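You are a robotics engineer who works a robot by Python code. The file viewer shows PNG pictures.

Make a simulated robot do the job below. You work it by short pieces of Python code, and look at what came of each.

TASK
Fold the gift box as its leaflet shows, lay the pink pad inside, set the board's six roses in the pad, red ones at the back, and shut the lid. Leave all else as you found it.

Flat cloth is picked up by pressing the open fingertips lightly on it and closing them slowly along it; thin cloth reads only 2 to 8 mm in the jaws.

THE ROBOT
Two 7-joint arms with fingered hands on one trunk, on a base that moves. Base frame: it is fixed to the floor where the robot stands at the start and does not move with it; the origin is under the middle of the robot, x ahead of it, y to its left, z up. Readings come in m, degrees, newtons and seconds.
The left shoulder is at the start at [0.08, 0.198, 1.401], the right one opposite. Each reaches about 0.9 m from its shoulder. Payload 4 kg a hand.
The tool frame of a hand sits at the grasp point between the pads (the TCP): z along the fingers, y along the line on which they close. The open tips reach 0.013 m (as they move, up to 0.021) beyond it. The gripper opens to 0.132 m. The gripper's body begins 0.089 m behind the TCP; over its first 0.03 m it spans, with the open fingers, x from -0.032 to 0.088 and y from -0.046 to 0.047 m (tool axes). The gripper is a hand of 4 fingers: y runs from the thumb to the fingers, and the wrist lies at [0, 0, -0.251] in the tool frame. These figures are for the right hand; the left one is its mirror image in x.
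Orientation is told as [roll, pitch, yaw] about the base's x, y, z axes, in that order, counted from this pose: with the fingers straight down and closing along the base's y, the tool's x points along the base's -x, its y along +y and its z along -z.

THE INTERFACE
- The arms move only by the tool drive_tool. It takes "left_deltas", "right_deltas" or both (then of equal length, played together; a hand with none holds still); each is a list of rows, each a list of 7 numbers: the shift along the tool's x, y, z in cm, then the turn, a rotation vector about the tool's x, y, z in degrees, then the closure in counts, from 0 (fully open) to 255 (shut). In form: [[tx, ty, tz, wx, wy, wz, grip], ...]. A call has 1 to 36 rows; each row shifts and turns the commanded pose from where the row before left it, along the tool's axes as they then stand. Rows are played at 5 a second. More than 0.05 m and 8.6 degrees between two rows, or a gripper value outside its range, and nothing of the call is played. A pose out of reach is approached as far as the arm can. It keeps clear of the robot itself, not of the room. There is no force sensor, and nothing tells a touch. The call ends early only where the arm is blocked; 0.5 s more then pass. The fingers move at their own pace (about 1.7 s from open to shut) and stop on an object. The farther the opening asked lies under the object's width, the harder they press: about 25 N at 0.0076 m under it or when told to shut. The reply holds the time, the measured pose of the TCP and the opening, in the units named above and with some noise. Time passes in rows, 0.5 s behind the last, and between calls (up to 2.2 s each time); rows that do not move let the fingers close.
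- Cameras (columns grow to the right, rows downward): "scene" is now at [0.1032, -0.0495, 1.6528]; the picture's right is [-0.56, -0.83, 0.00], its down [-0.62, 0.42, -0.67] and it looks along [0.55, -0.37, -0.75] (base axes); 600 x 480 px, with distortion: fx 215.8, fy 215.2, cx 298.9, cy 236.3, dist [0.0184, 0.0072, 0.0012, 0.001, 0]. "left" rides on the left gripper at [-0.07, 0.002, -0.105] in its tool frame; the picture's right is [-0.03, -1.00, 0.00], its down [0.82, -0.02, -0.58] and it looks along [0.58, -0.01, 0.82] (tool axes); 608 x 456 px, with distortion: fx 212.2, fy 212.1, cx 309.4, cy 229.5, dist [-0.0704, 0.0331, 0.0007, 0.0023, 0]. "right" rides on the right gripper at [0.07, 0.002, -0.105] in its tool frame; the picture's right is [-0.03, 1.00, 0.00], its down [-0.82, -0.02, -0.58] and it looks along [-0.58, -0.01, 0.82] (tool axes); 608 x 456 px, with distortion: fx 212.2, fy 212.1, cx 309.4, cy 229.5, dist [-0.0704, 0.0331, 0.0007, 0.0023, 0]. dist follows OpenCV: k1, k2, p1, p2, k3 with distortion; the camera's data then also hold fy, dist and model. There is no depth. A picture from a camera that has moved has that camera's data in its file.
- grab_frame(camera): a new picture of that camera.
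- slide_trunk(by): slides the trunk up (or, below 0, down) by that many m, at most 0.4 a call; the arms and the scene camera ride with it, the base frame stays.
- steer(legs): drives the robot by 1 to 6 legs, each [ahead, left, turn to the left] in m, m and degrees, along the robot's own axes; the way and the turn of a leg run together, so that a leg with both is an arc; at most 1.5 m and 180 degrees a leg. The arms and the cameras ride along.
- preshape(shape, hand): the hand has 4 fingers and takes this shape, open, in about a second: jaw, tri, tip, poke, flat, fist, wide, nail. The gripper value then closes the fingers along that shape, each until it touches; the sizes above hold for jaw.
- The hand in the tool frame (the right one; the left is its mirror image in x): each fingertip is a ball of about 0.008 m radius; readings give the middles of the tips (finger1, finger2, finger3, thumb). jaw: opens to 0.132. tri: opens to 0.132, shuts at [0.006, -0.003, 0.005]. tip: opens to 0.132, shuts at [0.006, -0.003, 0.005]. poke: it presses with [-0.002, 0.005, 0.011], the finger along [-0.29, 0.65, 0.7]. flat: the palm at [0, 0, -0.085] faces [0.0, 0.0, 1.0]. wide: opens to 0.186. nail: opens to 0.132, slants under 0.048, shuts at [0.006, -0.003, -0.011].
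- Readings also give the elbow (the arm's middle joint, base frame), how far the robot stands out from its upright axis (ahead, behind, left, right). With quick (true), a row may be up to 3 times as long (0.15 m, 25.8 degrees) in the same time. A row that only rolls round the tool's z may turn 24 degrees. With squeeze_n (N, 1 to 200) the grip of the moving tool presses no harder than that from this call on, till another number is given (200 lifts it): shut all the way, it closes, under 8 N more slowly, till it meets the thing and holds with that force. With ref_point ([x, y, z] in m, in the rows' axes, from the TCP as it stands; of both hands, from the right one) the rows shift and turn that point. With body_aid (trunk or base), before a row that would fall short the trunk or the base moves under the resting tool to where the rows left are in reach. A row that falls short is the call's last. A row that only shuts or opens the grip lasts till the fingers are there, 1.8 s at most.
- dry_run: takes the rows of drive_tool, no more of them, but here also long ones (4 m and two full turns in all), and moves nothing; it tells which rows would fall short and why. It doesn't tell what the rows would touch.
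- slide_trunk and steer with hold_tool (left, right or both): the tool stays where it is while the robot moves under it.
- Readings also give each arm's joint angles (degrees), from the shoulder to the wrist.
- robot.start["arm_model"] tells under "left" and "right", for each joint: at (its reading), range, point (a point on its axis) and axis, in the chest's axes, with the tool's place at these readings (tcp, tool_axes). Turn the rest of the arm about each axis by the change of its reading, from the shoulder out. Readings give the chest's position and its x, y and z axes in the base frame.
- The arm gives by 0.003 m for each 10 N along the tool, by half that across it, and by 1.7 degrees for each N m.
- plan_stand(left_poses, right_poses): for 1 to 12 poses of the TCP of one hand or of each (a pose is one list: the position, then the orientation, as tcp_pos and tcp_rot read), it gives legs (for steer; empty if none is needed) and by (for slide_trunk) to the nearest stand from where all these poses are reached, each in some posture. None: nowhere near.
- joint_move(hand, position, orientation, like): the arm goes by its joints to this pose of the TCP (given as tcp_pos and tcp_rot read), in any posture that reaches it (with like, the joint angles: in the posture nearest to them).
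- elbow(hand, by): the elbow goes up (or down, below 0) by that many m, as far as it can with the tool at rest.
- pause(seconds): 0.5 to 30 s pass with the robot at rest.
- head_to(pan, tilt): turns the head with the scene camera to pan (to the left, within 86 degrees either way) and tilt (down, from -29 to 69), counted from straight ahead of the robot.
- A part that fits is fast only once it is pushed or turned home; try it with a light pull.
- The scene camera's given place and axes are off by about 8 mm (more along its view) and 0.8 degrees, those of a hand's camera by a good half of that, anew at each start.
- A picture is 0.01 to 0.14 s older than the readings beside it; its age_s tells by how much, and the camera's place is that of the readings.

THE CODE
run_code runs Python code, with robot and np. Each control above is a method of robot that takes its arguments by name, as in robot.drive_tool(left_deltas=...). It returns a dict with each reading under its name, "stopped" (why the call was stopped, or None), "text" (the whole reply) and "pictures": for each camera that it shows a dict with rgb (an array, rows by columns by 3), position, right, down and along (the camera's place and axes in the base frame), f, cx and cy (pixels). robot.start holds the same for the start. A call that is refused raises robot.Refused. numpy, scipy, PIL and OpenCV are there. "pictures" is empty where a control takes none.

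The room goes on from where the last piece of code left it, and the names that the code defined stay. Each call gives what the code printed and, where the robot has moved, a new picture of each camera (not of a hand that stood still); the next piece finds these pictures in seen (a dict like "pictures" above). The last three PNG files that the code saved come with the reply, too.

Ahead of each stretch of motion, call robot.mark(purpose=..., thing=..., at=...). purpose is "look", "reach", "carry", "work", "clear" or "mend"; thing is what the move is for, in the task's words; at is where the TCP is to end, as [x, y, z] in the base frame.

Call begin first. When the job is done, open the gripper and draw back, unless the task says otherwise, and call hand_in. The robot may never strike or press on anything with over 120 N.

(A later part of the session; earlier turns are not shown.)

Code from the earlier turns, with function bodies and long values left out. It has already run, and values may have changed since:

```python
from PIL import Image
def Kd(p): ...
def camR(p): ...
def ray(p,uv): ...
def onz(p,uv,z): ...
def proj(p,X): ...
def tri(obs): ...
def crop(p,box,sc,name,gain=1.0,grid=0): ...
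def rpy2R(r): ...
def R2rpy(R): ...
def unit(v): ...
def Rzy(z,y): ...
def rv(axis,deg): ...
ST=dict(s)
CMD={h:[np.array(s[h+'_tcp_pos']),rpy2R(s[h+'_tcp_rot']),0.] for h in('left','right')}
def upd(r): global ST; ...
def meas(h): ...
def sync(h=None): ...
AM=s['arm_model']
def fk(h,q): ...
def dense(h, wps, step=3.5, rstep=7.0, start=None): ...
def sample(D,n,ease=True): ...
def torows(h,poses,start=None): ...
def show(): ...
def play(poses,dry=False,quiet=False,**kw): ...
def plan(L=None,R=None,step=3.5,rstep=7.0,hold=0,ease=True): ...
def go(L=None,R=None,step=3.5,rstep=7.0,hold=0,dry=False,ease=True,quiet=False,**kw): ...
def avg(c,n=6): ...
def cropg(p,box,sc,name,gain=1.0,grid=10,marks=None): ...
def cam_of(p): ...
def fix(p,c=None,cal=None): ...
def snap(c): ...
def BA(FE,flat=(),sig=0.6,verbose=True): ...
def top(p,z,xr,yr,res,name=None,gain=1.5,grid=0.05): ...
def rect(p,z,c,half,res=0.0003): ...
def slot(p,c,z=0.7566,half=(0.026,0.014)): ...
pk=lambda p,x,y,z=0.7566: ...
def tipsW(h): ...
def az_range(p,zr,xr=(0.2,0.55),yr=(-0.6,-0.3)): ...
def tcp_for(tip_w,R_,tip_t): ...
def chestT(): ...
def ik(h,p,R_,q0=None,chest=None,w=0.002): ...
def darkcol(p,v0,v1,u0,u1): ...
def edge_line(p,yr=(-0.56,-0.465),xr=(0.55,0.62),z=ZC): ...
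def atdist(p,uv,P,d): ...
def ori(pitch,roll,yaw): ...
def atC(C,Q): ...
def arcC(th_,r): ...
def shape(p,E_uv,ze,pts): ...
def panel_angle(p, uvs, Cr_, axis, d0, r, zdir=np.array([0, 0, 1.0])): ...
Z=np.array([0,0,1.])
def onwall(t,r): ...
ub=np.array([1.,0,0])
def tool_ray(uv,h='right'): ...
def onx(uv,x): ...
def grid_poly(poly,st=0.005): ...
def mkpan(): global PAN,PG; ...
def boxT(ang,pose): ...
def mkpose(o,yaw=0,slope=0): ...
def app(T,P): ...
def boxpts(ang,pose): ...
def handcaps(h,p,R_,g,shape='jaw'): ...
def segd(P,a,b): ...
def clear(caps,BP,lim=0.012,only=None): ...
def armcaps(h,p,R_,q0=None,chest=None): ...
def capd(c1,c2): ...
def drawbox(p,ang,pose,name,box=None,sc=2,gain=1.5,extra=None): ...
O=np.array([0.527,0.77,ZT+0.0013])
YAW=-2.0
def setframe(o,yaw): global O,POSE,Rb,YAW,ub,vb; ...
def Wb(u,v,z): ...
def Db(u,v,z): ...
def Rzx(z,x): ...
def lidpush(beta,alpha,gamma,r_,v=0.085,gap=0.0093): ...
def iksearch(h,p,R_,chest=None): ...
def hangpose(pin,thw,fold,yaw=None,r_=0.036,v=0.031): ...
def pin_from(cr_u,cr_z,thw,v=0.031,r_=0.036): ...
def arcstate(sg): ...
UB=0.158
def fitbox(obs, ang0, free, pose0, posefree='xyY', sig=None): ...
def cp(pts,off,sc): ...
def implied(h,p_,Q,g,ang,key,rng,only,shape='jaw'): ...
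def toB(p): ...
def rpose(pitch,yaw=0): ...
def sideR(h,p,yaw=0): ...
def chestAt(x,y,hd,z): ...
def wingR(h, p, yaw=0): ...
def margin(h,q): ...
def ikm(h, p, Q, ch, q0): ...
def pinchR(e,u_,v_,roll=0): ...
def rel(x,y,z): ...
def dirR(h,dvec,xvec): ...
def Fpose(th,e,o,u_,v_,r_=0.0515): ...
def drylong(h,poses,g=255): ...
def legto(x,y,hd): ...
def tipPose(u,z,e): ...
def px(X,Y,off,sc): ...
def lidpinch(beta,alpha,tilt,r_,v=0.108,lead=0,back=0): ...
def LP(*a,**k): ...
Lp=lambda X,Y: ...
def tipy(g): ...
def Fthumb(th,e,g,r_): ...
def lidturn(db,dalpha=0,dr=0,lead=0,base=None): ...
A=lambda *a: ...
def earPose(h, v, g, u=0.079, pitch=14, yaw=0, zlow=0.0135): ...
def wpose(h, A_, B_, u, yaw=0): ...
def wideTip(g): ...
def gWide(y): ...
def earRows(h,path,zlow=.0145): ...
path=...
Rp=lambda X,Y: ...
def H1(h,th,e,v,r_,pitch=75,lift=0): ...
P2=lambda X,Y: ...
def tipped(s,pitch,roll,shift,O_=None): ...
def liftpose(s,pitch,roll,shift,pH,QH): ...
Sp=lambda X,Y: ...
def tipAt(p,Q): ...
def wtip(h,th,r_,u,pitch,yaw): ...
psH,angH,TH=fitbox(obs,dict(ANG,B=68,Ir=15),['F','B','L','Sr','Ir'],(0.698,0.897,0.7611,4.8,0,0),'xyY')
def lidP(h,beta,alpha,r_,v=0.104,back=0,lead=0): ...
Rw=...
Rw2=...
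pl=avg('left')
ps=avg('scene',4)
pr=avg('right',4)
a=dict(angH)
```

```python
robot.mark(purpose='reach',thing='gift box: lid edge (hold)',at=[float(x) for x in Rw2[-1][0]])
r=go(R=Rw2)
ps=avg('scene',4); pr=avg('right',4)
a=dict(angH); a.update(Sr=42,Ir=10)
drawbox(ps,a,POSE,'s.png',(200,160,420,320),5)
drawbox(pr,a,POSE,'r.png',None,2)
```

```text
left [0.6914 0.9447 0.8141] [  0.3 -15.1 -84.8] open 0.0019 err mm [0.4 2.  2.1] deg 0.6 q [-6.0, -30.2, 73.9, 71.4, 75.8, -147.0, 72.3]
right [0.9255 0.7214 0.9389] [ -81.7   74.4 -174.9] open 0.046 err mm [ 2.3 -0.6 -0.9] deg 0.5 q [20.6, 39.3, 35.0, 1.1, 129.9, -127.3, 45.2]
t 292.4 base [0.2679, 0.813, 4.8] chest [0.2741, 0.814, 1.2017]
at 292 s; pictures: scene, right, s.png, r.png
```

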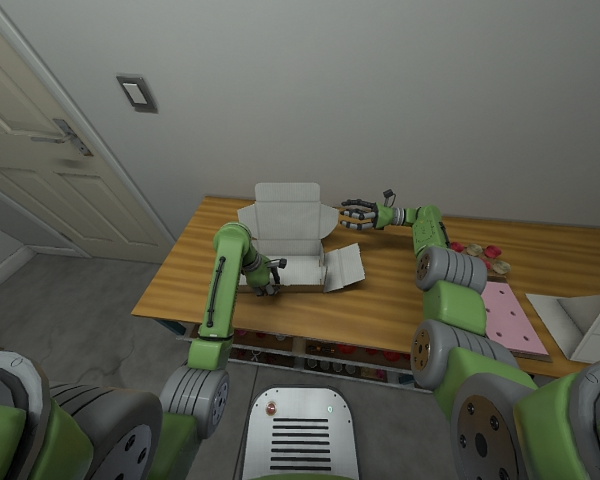

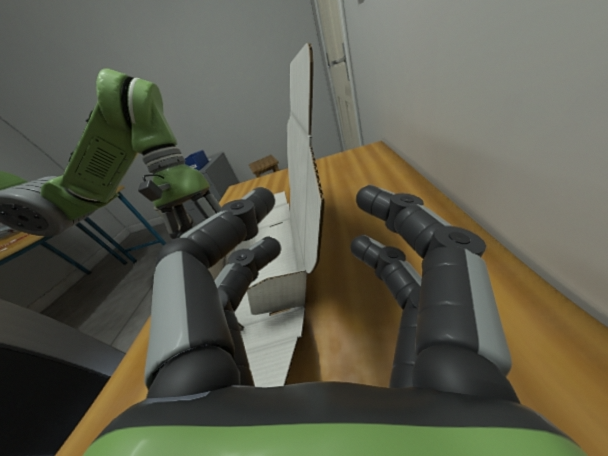

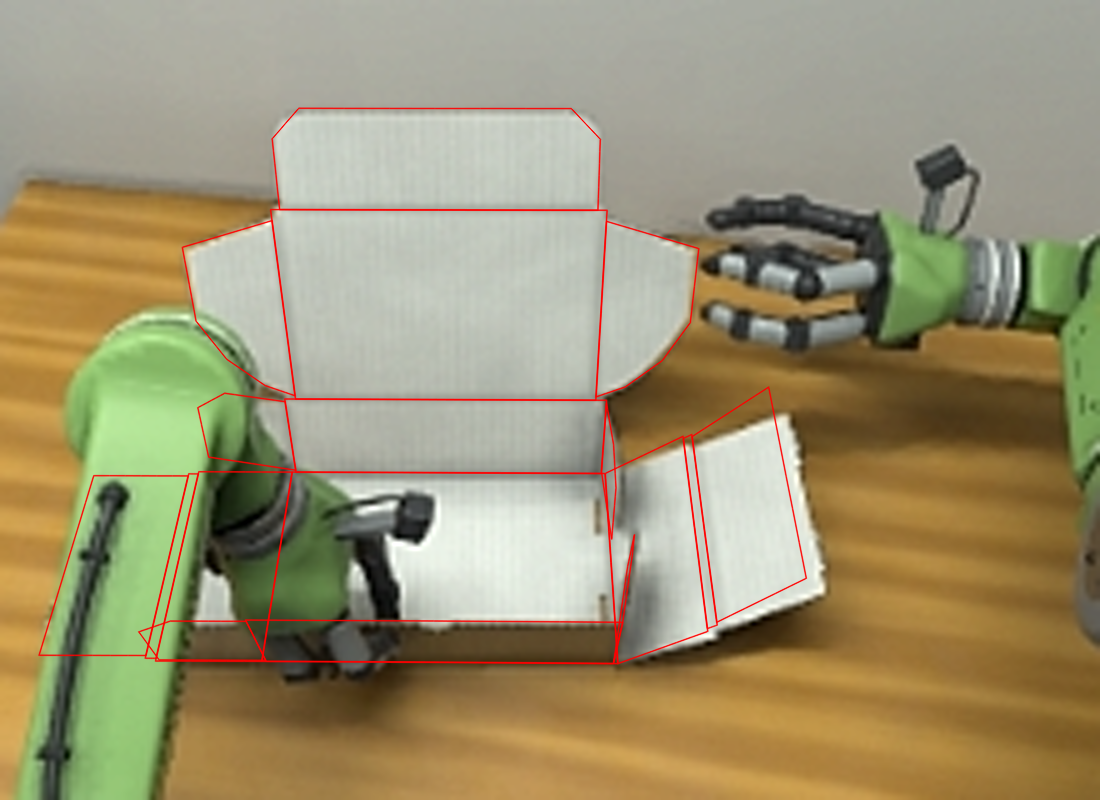

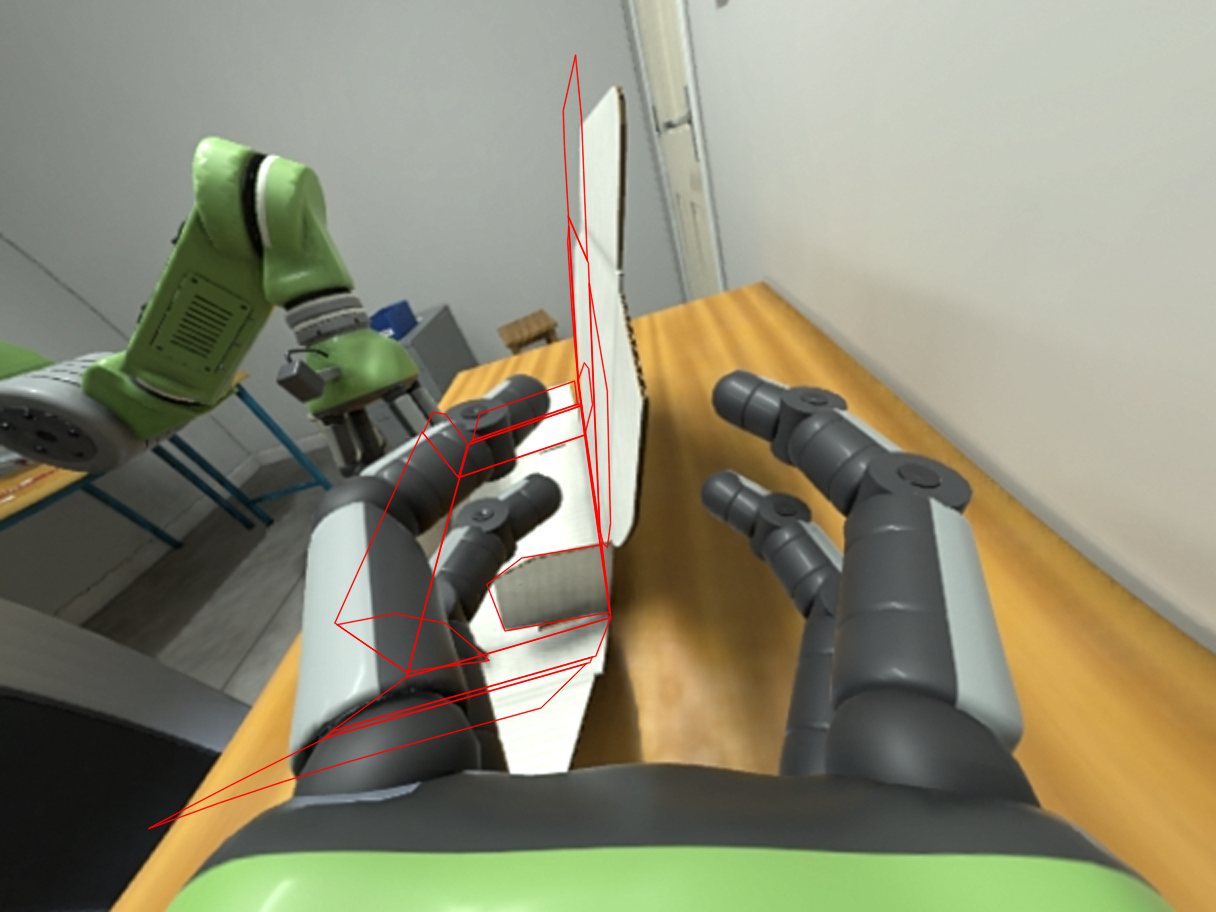

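```python
S5=lambda X,Y:px(X,Y,(200,160),5)
obs=[(pr,'L',(0.3835,-0.111),P2(623,272)),(pr,'T',(0.4525,-0.085),P2(615,86)),(pr,'B',(0.2305,-0.119),P2(610,545)),(pr,'B',(0.158,-0.119),P2(610,617)),(pr,'Dr',(0.3555,-0.174),P2(645,398)),(pr,'EBr',(0.16,-0.192),P2(508,628)),
(ps,'L',(0.3835,-0.111),S5(606,211)),(ps,'L',(0.3835,0.111),S5(273,210)),(ps,'F',(0,-0.119),S5(616,663)),(ps,'F',(-0.072,-0.119),S5(621,626)),(ps,'B',(0.158,-0.119),S5(603,473)),(ps,'Ir',(0.152,-0.276),S5(787,414)),(ps,'Ir',(0.007,-0.276),S5(825,592)),(ps,'Sr',(0,-0.195),S5(716,638)),(ps,'Dr',(0.3555,-0.174),S5(697,247))]
p0=(*O,YAW,0,0)
a0=dict(angH); a0.update(Sr=35,Ir=5)
psf,a1,T1=fitbox(obs,a0,['F','B','L','T','Dr','EBr','Sr','Ir'],p0)
drawbox(pr,a1,T1,'r.png',None,2)
```

```text
pose [0.6976 0.8953 0.7611 4.6157 0.     0.    ] {'F': 86.3, 'B': 67.8, 'L': 2.6, 'T': 2.9, 'Dr': 0.3, 'EBr': 85.3, 'Sr': 37.1, 'Ir': 3.9} res [ 2.4 12.5  0.2  4.1  0.9  6.4  0.9  1.   0.7  0.4  0.7  0.7  0.2  0.4  0.5]
at 292 s; pictures: r.png
```

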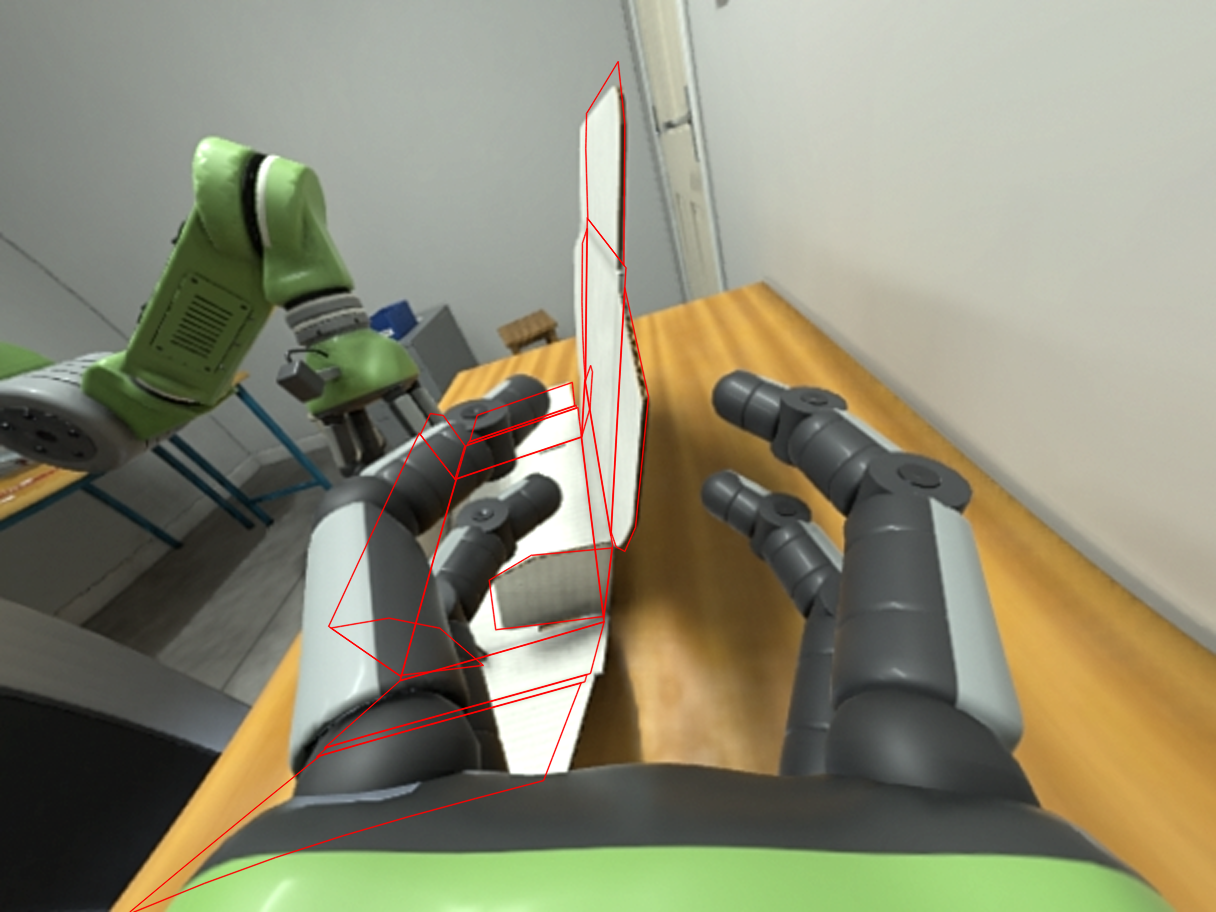

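```python
obs2=[o for o in obs if o[1]!='T']
psf,a1,T1=fitbox(obs2,a0,['F','B','L','Dr','EBr','Sr','Ir'],p0,posefree='')
TT=boxT(a1,T1); q=toB(app(TT['L'],[0.158+0.185,-0.104,0])[0] if np.ndim(app(TT['L'],[0.158+0.185,-0.104,0]))>1 else app(TT['L'],[0.158+0.185,-0.104,0])); print(q, np.degrees(np.arctan2(q[2],q[0]-UB)), np.hypot(q[2],q[0]-UB))
drawbox(pr,a1,T1,'r.png',None,2)
be=np.degrees(np.arctan2(q[2],q[0]-UB))
BP=boxpts(a1,POSE)
for g in (190,255):
    p,Q=lidP('right',be,8,.185,.104); print(clear(handcaps('right',p,Q,g,'wide'),BP))
p,Q=lidP('right',be,3,.185,.104); print(clear(handcaps('right',p,Q,255,'wide'),BP))
```

```text
pose [0.7021 0.897  0.7611 4.8154 0.     0.    ] {'F': 82.5, 'B': 71.8, 'L': -1.6, 'Dr': 0.3, 'EBr': 85.5, 'Sr': 29.0, 'Ir': 14.0} res [5.1 2.4 1.8 4.8 2.5 1.2 1.2 0.4 0.2 0.3 0.7 0.3 0.3 0.9]
[ 0.2188 -0.104   0.1747] 70.82576933952829 0.18498212114825277
{}
{'L': (-1.6, '-t3'), 'Dr': (1.1, '+f3')}
{'L': (-1.4, '-t3'), 'Dr': (1.6, '+f3')}
at 292 s; pictures: r.png
```

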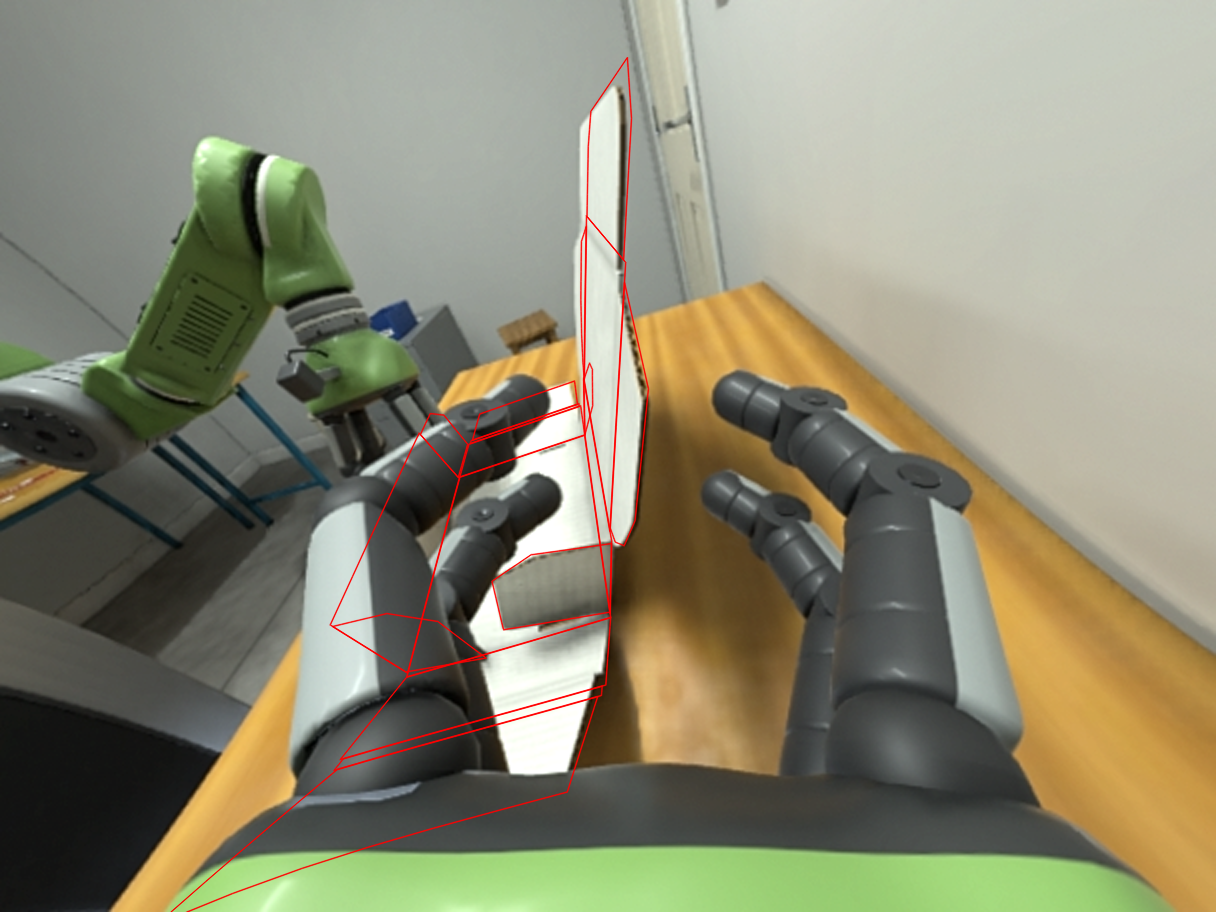

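```python
angH=dict(a1); angH.update(F=85,Sr=34,Ir=6)
W=[(*lidP('right',72,8,.185,.104,.04),190),(*lidP('right',71,8,.185,.104),200)]
robot.mark(purpose='reach',thing='gift box: lid edge (hold)',at=[float(x) for x in W[-1][0]])
r=go(R=W,quiet=True)
r=go(R=[(None,None,255)],hold=1,quiet=True)
W=[(*lidP('right',b,8,rr,.104,0,ld),255,2.0) for b,rr,ld in((78,.1845,-1),(84,.1835,-2),(89.5,.182,-2))]
robot.mark(purpose='work',thing='gift box: back wall upright',at=[float(x) for x in W[-1][0]])
r=go(R=W)
ps=avg('scene',4); pr=avg('right',4); pl=avg('left',4)
a=dict(angH); a.update(B=90,L=-2)
drawbox(ps,a,POSE,'s.png',(200,160,420,320),5)
drawbox(pr,a,POSE,'r.png',None,2)
drawbox(pl,a,POSE,'l.png',None,2,gain=1.0)
```

```text
left [0.6915 0.9454 0.8142] [  0.3 -15.2 -84.9] open 0.002 err mm [0.5 2.7 2.2] deg 0.5 q [-6.0, -30.6, 75.5, 70.3, 75.7, -147.0, 72.1]
right [0.8715 0.8018 0.9484] [ -80.5   87.8 -174. ] open 0.002 err mm [ 1.9 -1.   5.3] deg 0.4 q [13.4, 7.3, 59.4, 21.0, 128.4, -116.6, 38.8]
t 297.8 base [0.2679, 0.8129, 4.8] chest [0.2726, 0.8126, 1.1974]
at 298 s; pictures: scene, right, s.png, r.png, l.png
```

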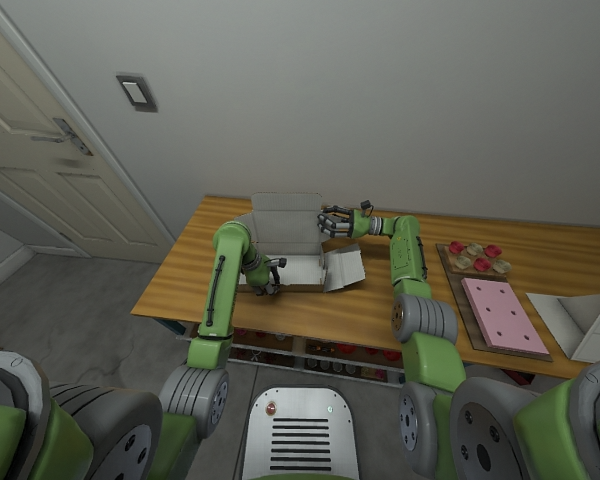

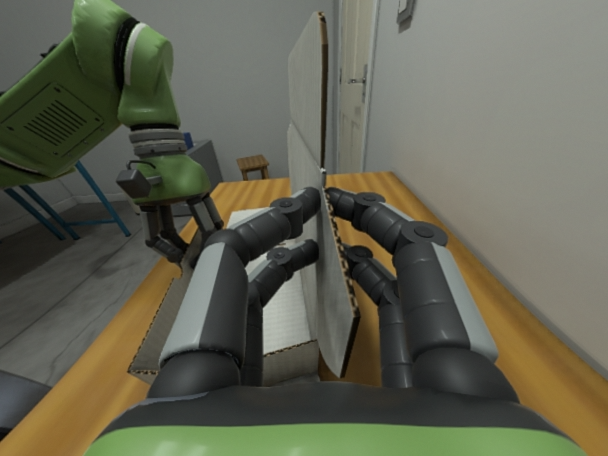

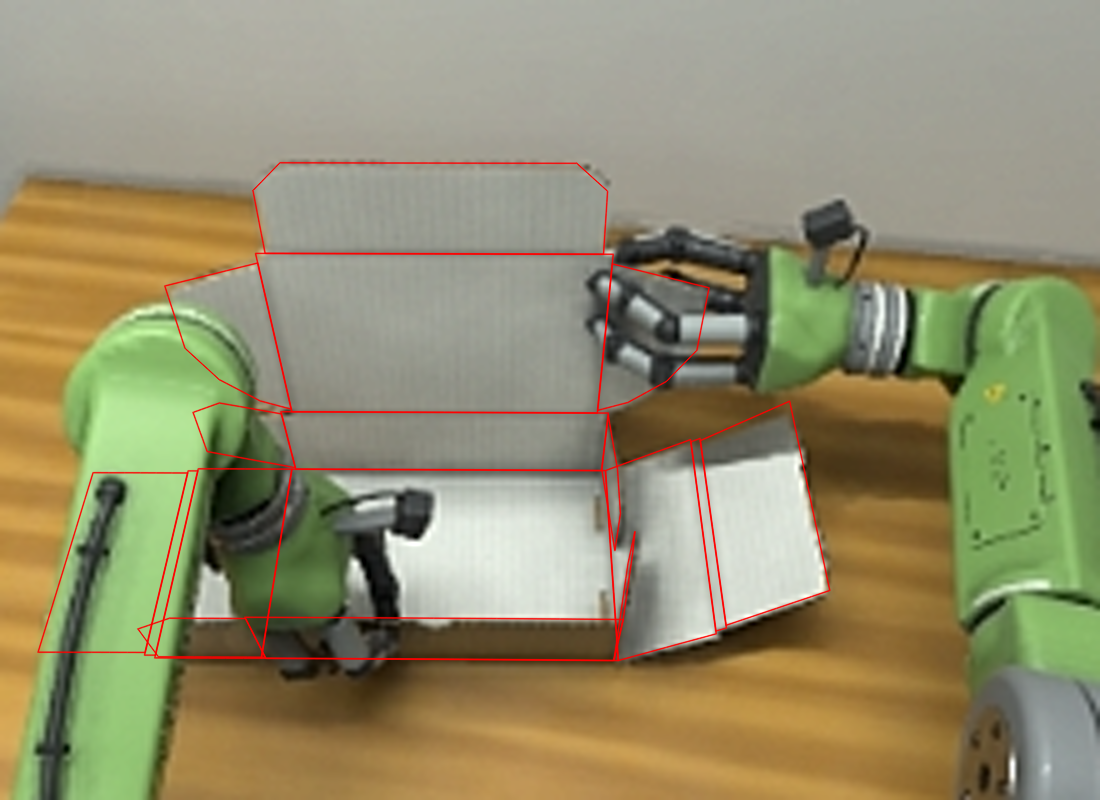

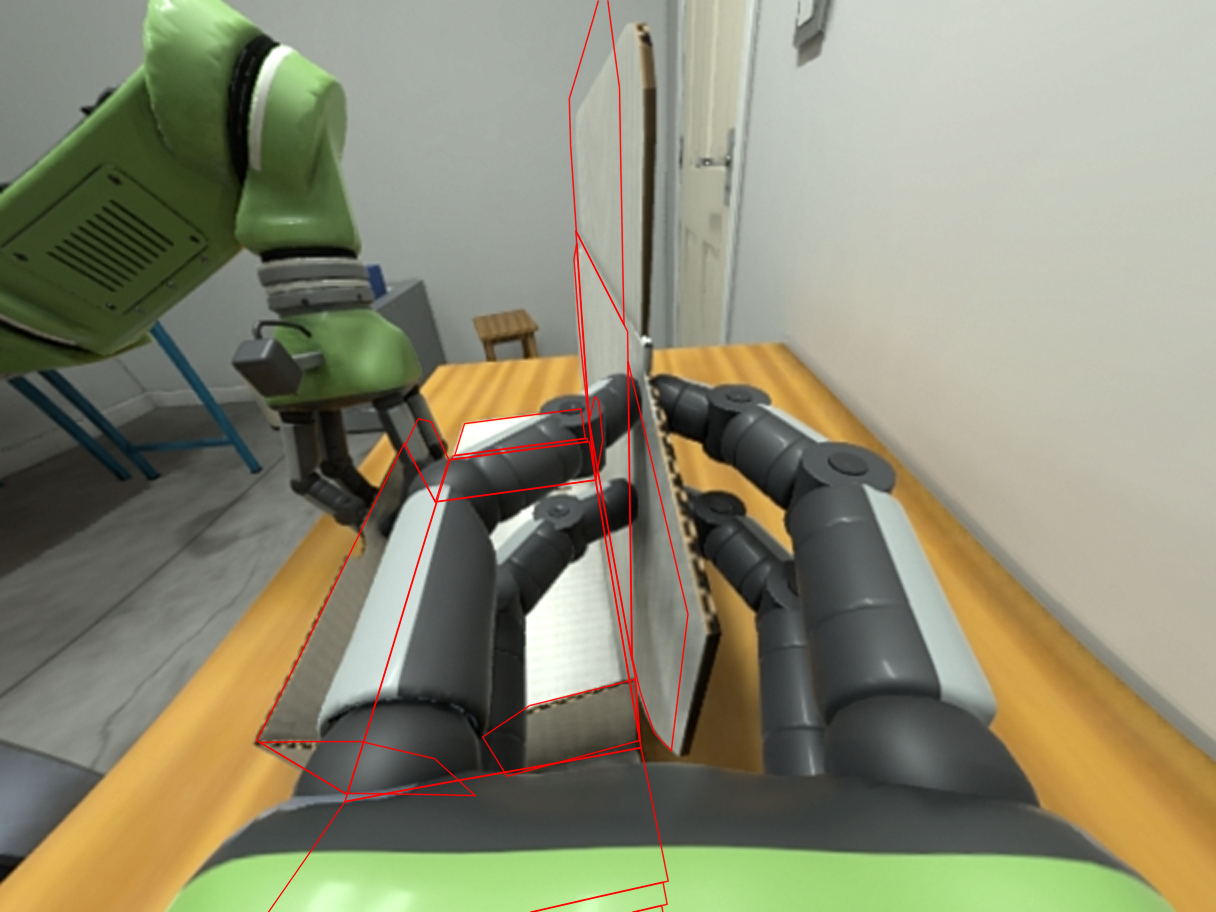

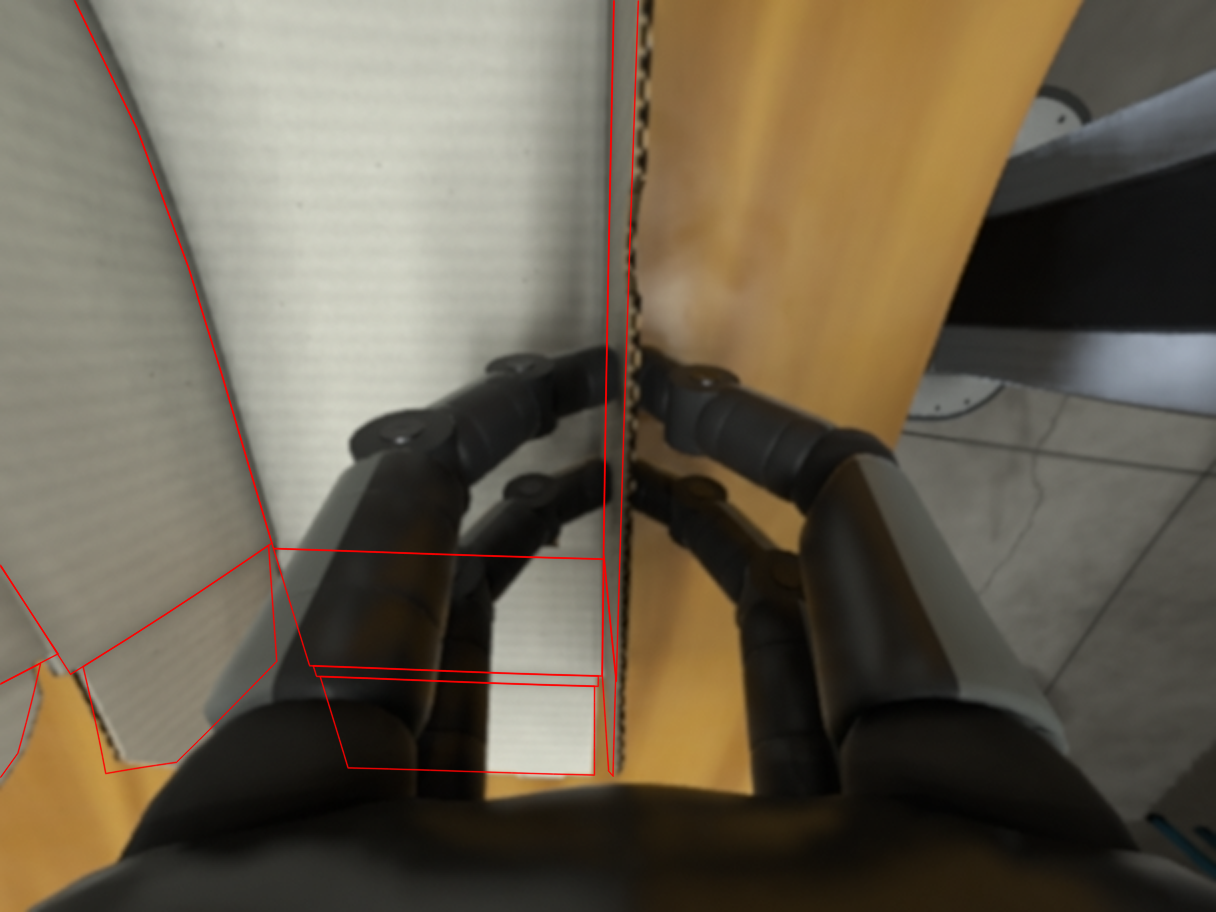

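```python
h='left'
angH.update(B=90,L=-2,EBl=-7,F=72)
BP=boxpts(angH,POSE)
p,Q,g=CMD[h]; print(toB(p).round(3))
Lw=[(p-Q[:,2]*.004,Q,205),(p-Q[:,2]*.045,Q,190),(Wb(.045,.17,.125),sideR(h,48),90),(*earPose(h,.235,255,.095,18,-0*7.5,0.035),0),(*earPose(h,.222,255,.099,14,7.5,0.02),0)]
pl_=plan(L=Lw)
for p_,Q_,g_ in pl_['left']:
    print(toB(p_).round(3),round(g_),clear(handcaps(h,p_,Q_,g_,'jaw'),BP))
cap=[(*earPose(h,.199,0,.099,14,7.5),0),(*earPose(h,.197,0,.071,14,7.5),0),(*earPose(h,.181,0,.072,14,0),0)]
for p_,Q_,g_ in cap: print(toB(p_).round(3),clear(handcaps(h,p_,Q_,g_,'wide'),BP))
play(pl_,dry=True)
print(drylong(h,[w[:2] for w in Lw+cap+earRows(h,path)]))
```

```text
[-0.007  0.046  0.051]
[-0.007  0.047  0.053] 233 {'F': (-5.0, '-t3')}
[-0.007  0.05   0.064] 202 {'F': (-1.0, '-t3')}
[-0.006  0.06   0.095] 188 {'F': (9.9, '+t3')}
[0.007 0.089 0.103] 162 {}
[0.02  0.117 0.111] 137 {}
[0.034 0.146 0.118] 112 {}
[0.047 0.172 0.122] 87 {}
[0.058 0.188 0.106] 66 {}
[0.07  0.204 0.09 ] 46 {}
[0.081 0.22  0.073] 25 {}
[0.093 0.236 0.057] 4 {}
[0.098 0.232 0.044] 0 {}
[0.1   0.227 0.039] 0 {'EBl': (8.2, '-f3'), 'Il': (10.9, '+t3')}
[0.097 0.187 0.028] {'EFl': (11.4, '-t3'), 'Rl': (10.3, '+t3'), 'Il': (5.0, '+t3'), 'bench': (6.8, '+f3')}
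[0.069 0.185 0.028] {'EFl': (10.2, '-t3'), 'EBl': (-7.9, '-f3'), 'Sl': (9.3, '+f3'), 'Rl': (9.3, '+f2'), 'Il': (9.4, '+f2'), 'bench': (6.8, '+f3')}
[0.072 0.169 0.028] {'EFl': (-5.9, '-t2'), 'EBl': (-8.6, '-f3'), 'Sl': (9.2, '+f3'), 'Rl': (8.4, '+f2'), 'Il': (8.9, '+f2'), 'bench': (6.8, '+f3')}
left hand would fall short: row 12, 13 (row 12: the arm is stretched; short by 0.006 m and 2.0 degrees; the last pose is in reach with the trunk moved by -0.1 m; with body_aid the robot looks for a place from which the rows are in reach)
left fingertips at the last pose, as now bent (base frame): [[0.789, 1.124, 0.817], [0.79, 1.133, 0.782], [0.778, 1.134, 0.782], [0.777, 1.125, 0.817]]
left hand would fall short: row 5, 6 (row 5: the arm is stretched; short by 0.014 m and 6.0 degrees; another posture of the arm reaches the last pose; with body_aid the robot looks for a place from which the rows are in reach)
at 298 s; pictures: scene
```

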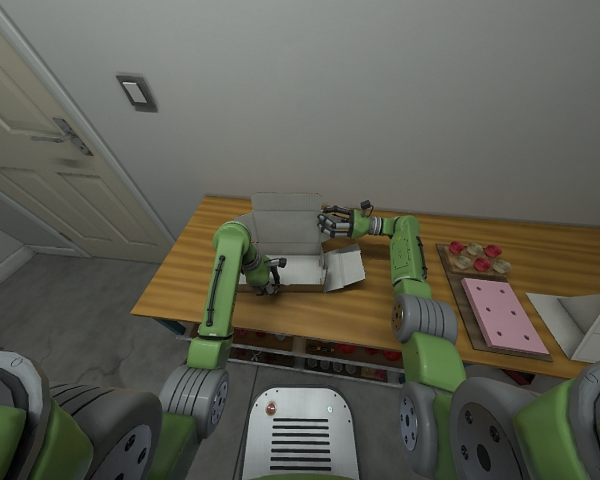

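```python
p,Q,g=CMD[h]
Lw=[(p,Q,215),(p-Q[:,2]*.045,Q,190),(Wb(.035,.17,.125),sideR(h,48),90),(*earPose(h,.235,255,.06,18,-7.5,0.035),0),(*earPose(h,.225,255,.06,14,-7.5,0.02),0)]
pl_=plan(L=Lw)
for p_,Q_,g_ in pl_['left']:
    print(toB(p_).round(3),round(g_),clear(handcaps(h,p_,Q_,g_,'jaw'),BP))
cap=[(*earPose(h,.199,0,.06,14,-7.5),0),(*earPose(h,.197,0,.084,14,-7.5),0),(*earPose(h,.181,0,.083,14,0),0)]
for p_,Q_,g_ in cap: print(toB(p_).round(3),clear(handcaps(h,p_,Q_,g_,'wide'),BP))
play(pl_,dry=True)
print(drylong(h,[w[:2] for w in Lw+cap+earRows(h,path)]))
q0=np.array(ST['left_joint angles']); ch=chestT()
for w in Lw+cap+earRows(h,path)[::3]:
    q0,e=ikm(h,w[0],w[1],ch,q0); print(q0.round(0),round(e,1))
print(AM['left']['range'])
```

```text
[-0.007  0.046  0.051] 235 {'F': (-4.4, '-t3')}
[-0.007  0.05   0.066] 206 {'F': (-3.0, '-t3')}
[-0.006  0.06   0.095] 188 {'F': (10.0, '+t3')}
[0.004 0.087 0.102] 164 {}
[0.014 0.114 0.11 ] 140 {}
[0.024 0.141 0.117] 116 {}
[0.034 0.168 0.124] 92 {}
[0.04  0.184 0.111] 72 {}
[0.045 0.198 0.096] 54 {}
[0.05  0.213 0.081] 35 {}
[0.055 0.228 0.066] 16 {}
[0.059 0.237 0.05 ] 0 {}
[0.059 0.23  0.039] 0 {'EFl': (10.8, '-t3'), 'Il': (10.8, '+f3')}
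[0.062 0.187 0.028] {'EFl': (7.3, '-t2'), 'EBl': (8.2, '-f3'), 'Rl': (10.5, '+f3'), 'Il': (5.3, '+f3'), 'bench': (6.8, '+f3')}
[0.086 0.185 0.028] {'EFl': (-8.3, '-t3'), 'Sl': (11.1, '+t3'), 'Rl': (10.6, '+t2'), 'Il': (10.4, '+t2'), 'bench': (6.8, '+f3')}
[0.083 0.169 0.028] {'EFl': (-7.4, '-t3'), 'EBl': (-3.5, '-f2'), 'Sl': (10.3, '+t2'), 'Rl': (9.5, '+t2'), 'Il': (9.8, '+t2'), 'bench': (6.8, '+f3')}
every row is in reach
left fingertips at the last pose, as now bent (base frame): [[0.75, 1.126, 0.817], [0.749, 1.135, 0.782], [0.738, 1.132, 0.782], [0.738, 1.123, 0.817]]
every row is in reach
[  -7.  -31.   76.   69.   75. -146.   72.] 0.0
[  -5.  -34.   88.   63.   82. -155.   78.] 0.0
[  25.  -15.   93.   25.  113. -159.   60.] 0.1
[  40.   17.   45.   17.  132. -158.   45.] 0.0
[  40.   20.   36.   19.  133. -157.   43.] 0.0
[  36.   12.   40.   24.  128. -148.   39.] 0.0
[  34.   20.   31.   26.  126. -144.   36.] 0.0
[  31.   27.   24.   23.  129. -151.   38.] 0.0
[  31.   26.   27.   22.  130. -153.   39.] 0.0
[  32.   27.   26.   20.  131. -155.   40.] 0.0
[  31.   25.   28.   21.  131. -154.   40.] 0.0
[  29.   20.   33.   24.  129. -150.   39.] 0.0
[  25.   13.   38.   26.  126. -143.   37.] 0.0
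[  23.   10.   41.   27.  124. -139.   35.] 0.0
[[-107.0, 107.0], [-66.0, 124.0], [-26.0, 95.0], [2.0, 147.0], [-164.0, 164.0], [-164.0, 164.0], [-172.0, 172.0]]
at 298 s; pictures: scene
```

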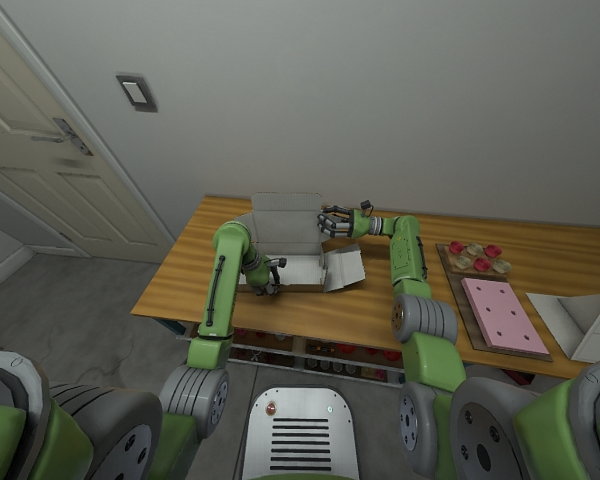

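```python
p,Q,g=CMD[h]
Lw=[(p-.004*ub+.001*Z,Q,205),(p-Q[:,2]*.045-.012*ub,Q,170),(Wb(.035,.17,.125),sideR(h,48),90),(*earPose(h,.24,255,.06,18,-7.5,0.035),0),(*earPose(h,.235,255,.06,14,-7.5,0.022),0)]
robot.mark(purpose='reach',thing='gift box: left ears',at=[float(x) for x in Lw[-1][0]])
r=go(L=Lw,quiet=True)
r=upd(robot.preshape(shape='wide',hand='left')); CMD['left'][2]=0; show()
ps=avg('scene',4); pr=avg('right',4); pl=avg('left',4)
a=dict(angH)
drawbox(ps,a,POSE,'s.png',(170,160,390,320),5)
drawbox(pl,a,POSE,'l.png',None,2,gain=1.2)
```

```text
left [0.7405 1.143  0.8021] [  0.8 -75.7 -78.1] open 0.1845 err mm [-0.6  2.   0.3] deg 0.5 q [41.0, 21.1, 40.3, 11.4, 131.0, -155.9, 39.1]
right [0.8712 0.8031 0.9457] [ -81.9   87.4 -175.1] open 0.0015 err mm [1.6 0.3 2.6] deg 0.1 q [13.3, 7.0, 61.1, 19.0, 128.5, -116.7, 38.7]
t 302.0 base [0.2679, 0.813, 4.8] chest [0.2728, 0.814, 1.1947]
at 302 s; pictures: scene, left, s.png, l.png
```

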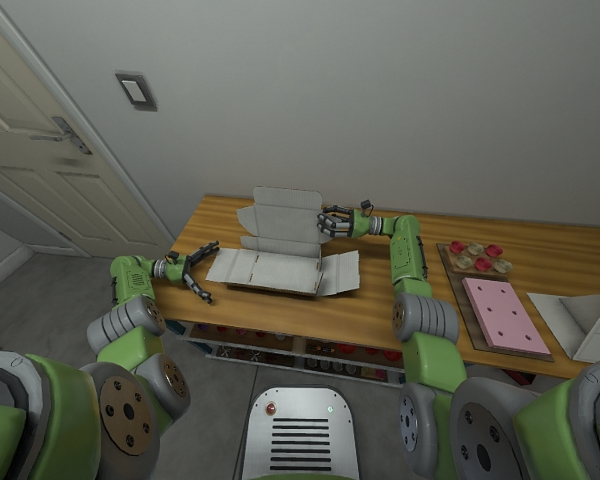

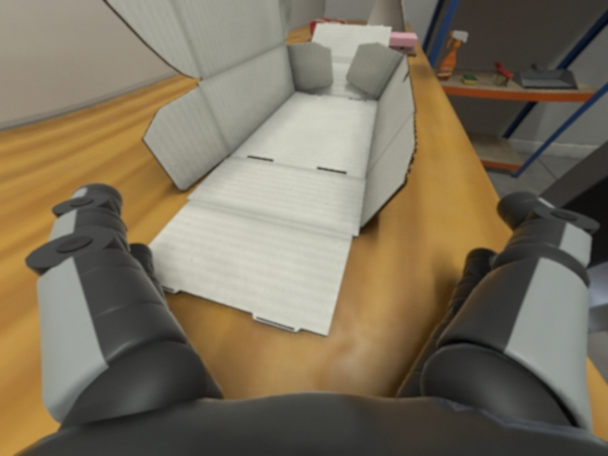

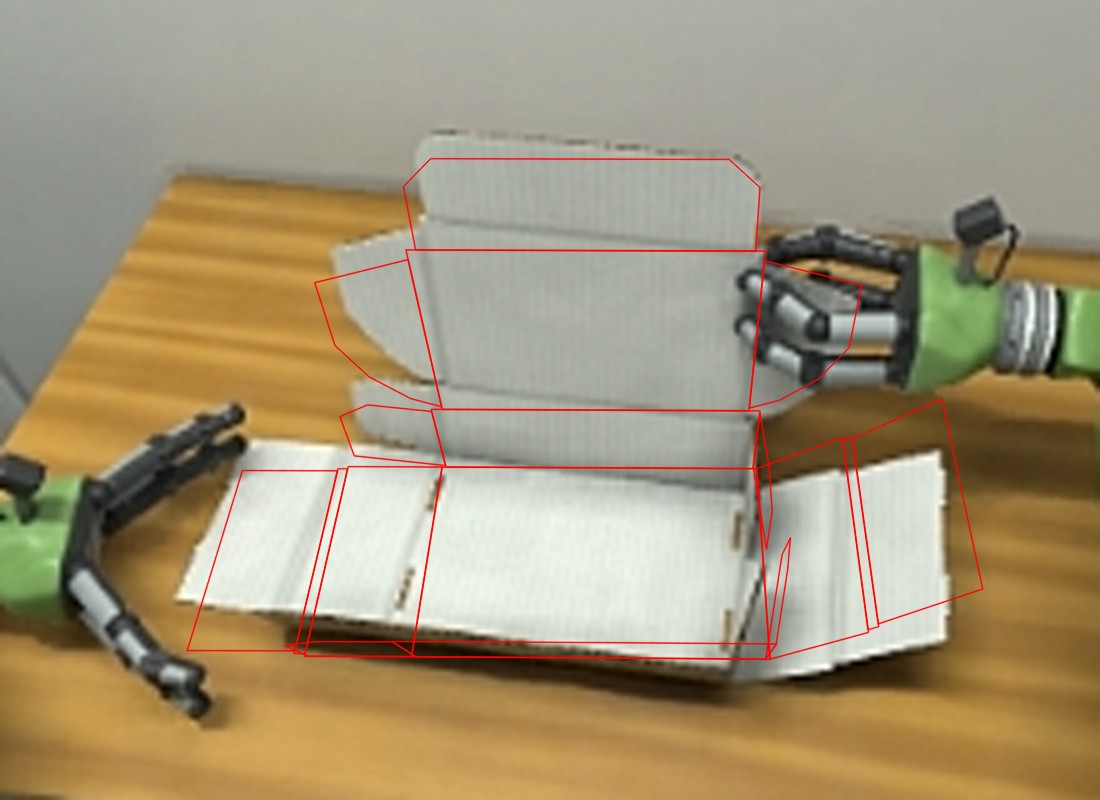

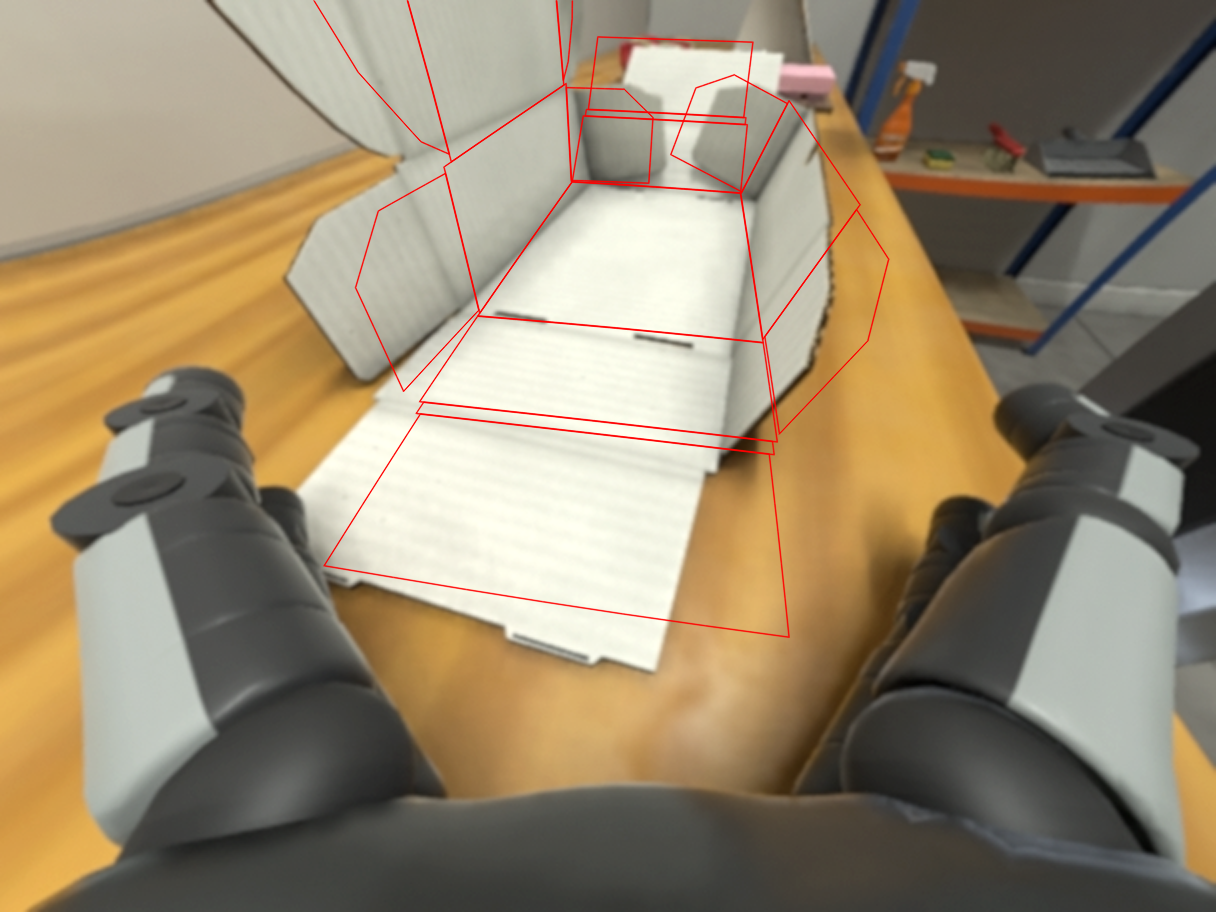

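```python
cropg(ps,(195,175,375,305),7,'s.png',1.5,grid=1000)
cropg(pl,(120,0,440,350),4,'l.png',1.1,grid=1000)
drawbox(pr,angH,POSE,'r.png',None,2)
```

```text
at 302 s; pictures: s.png, l.png, r.png
```

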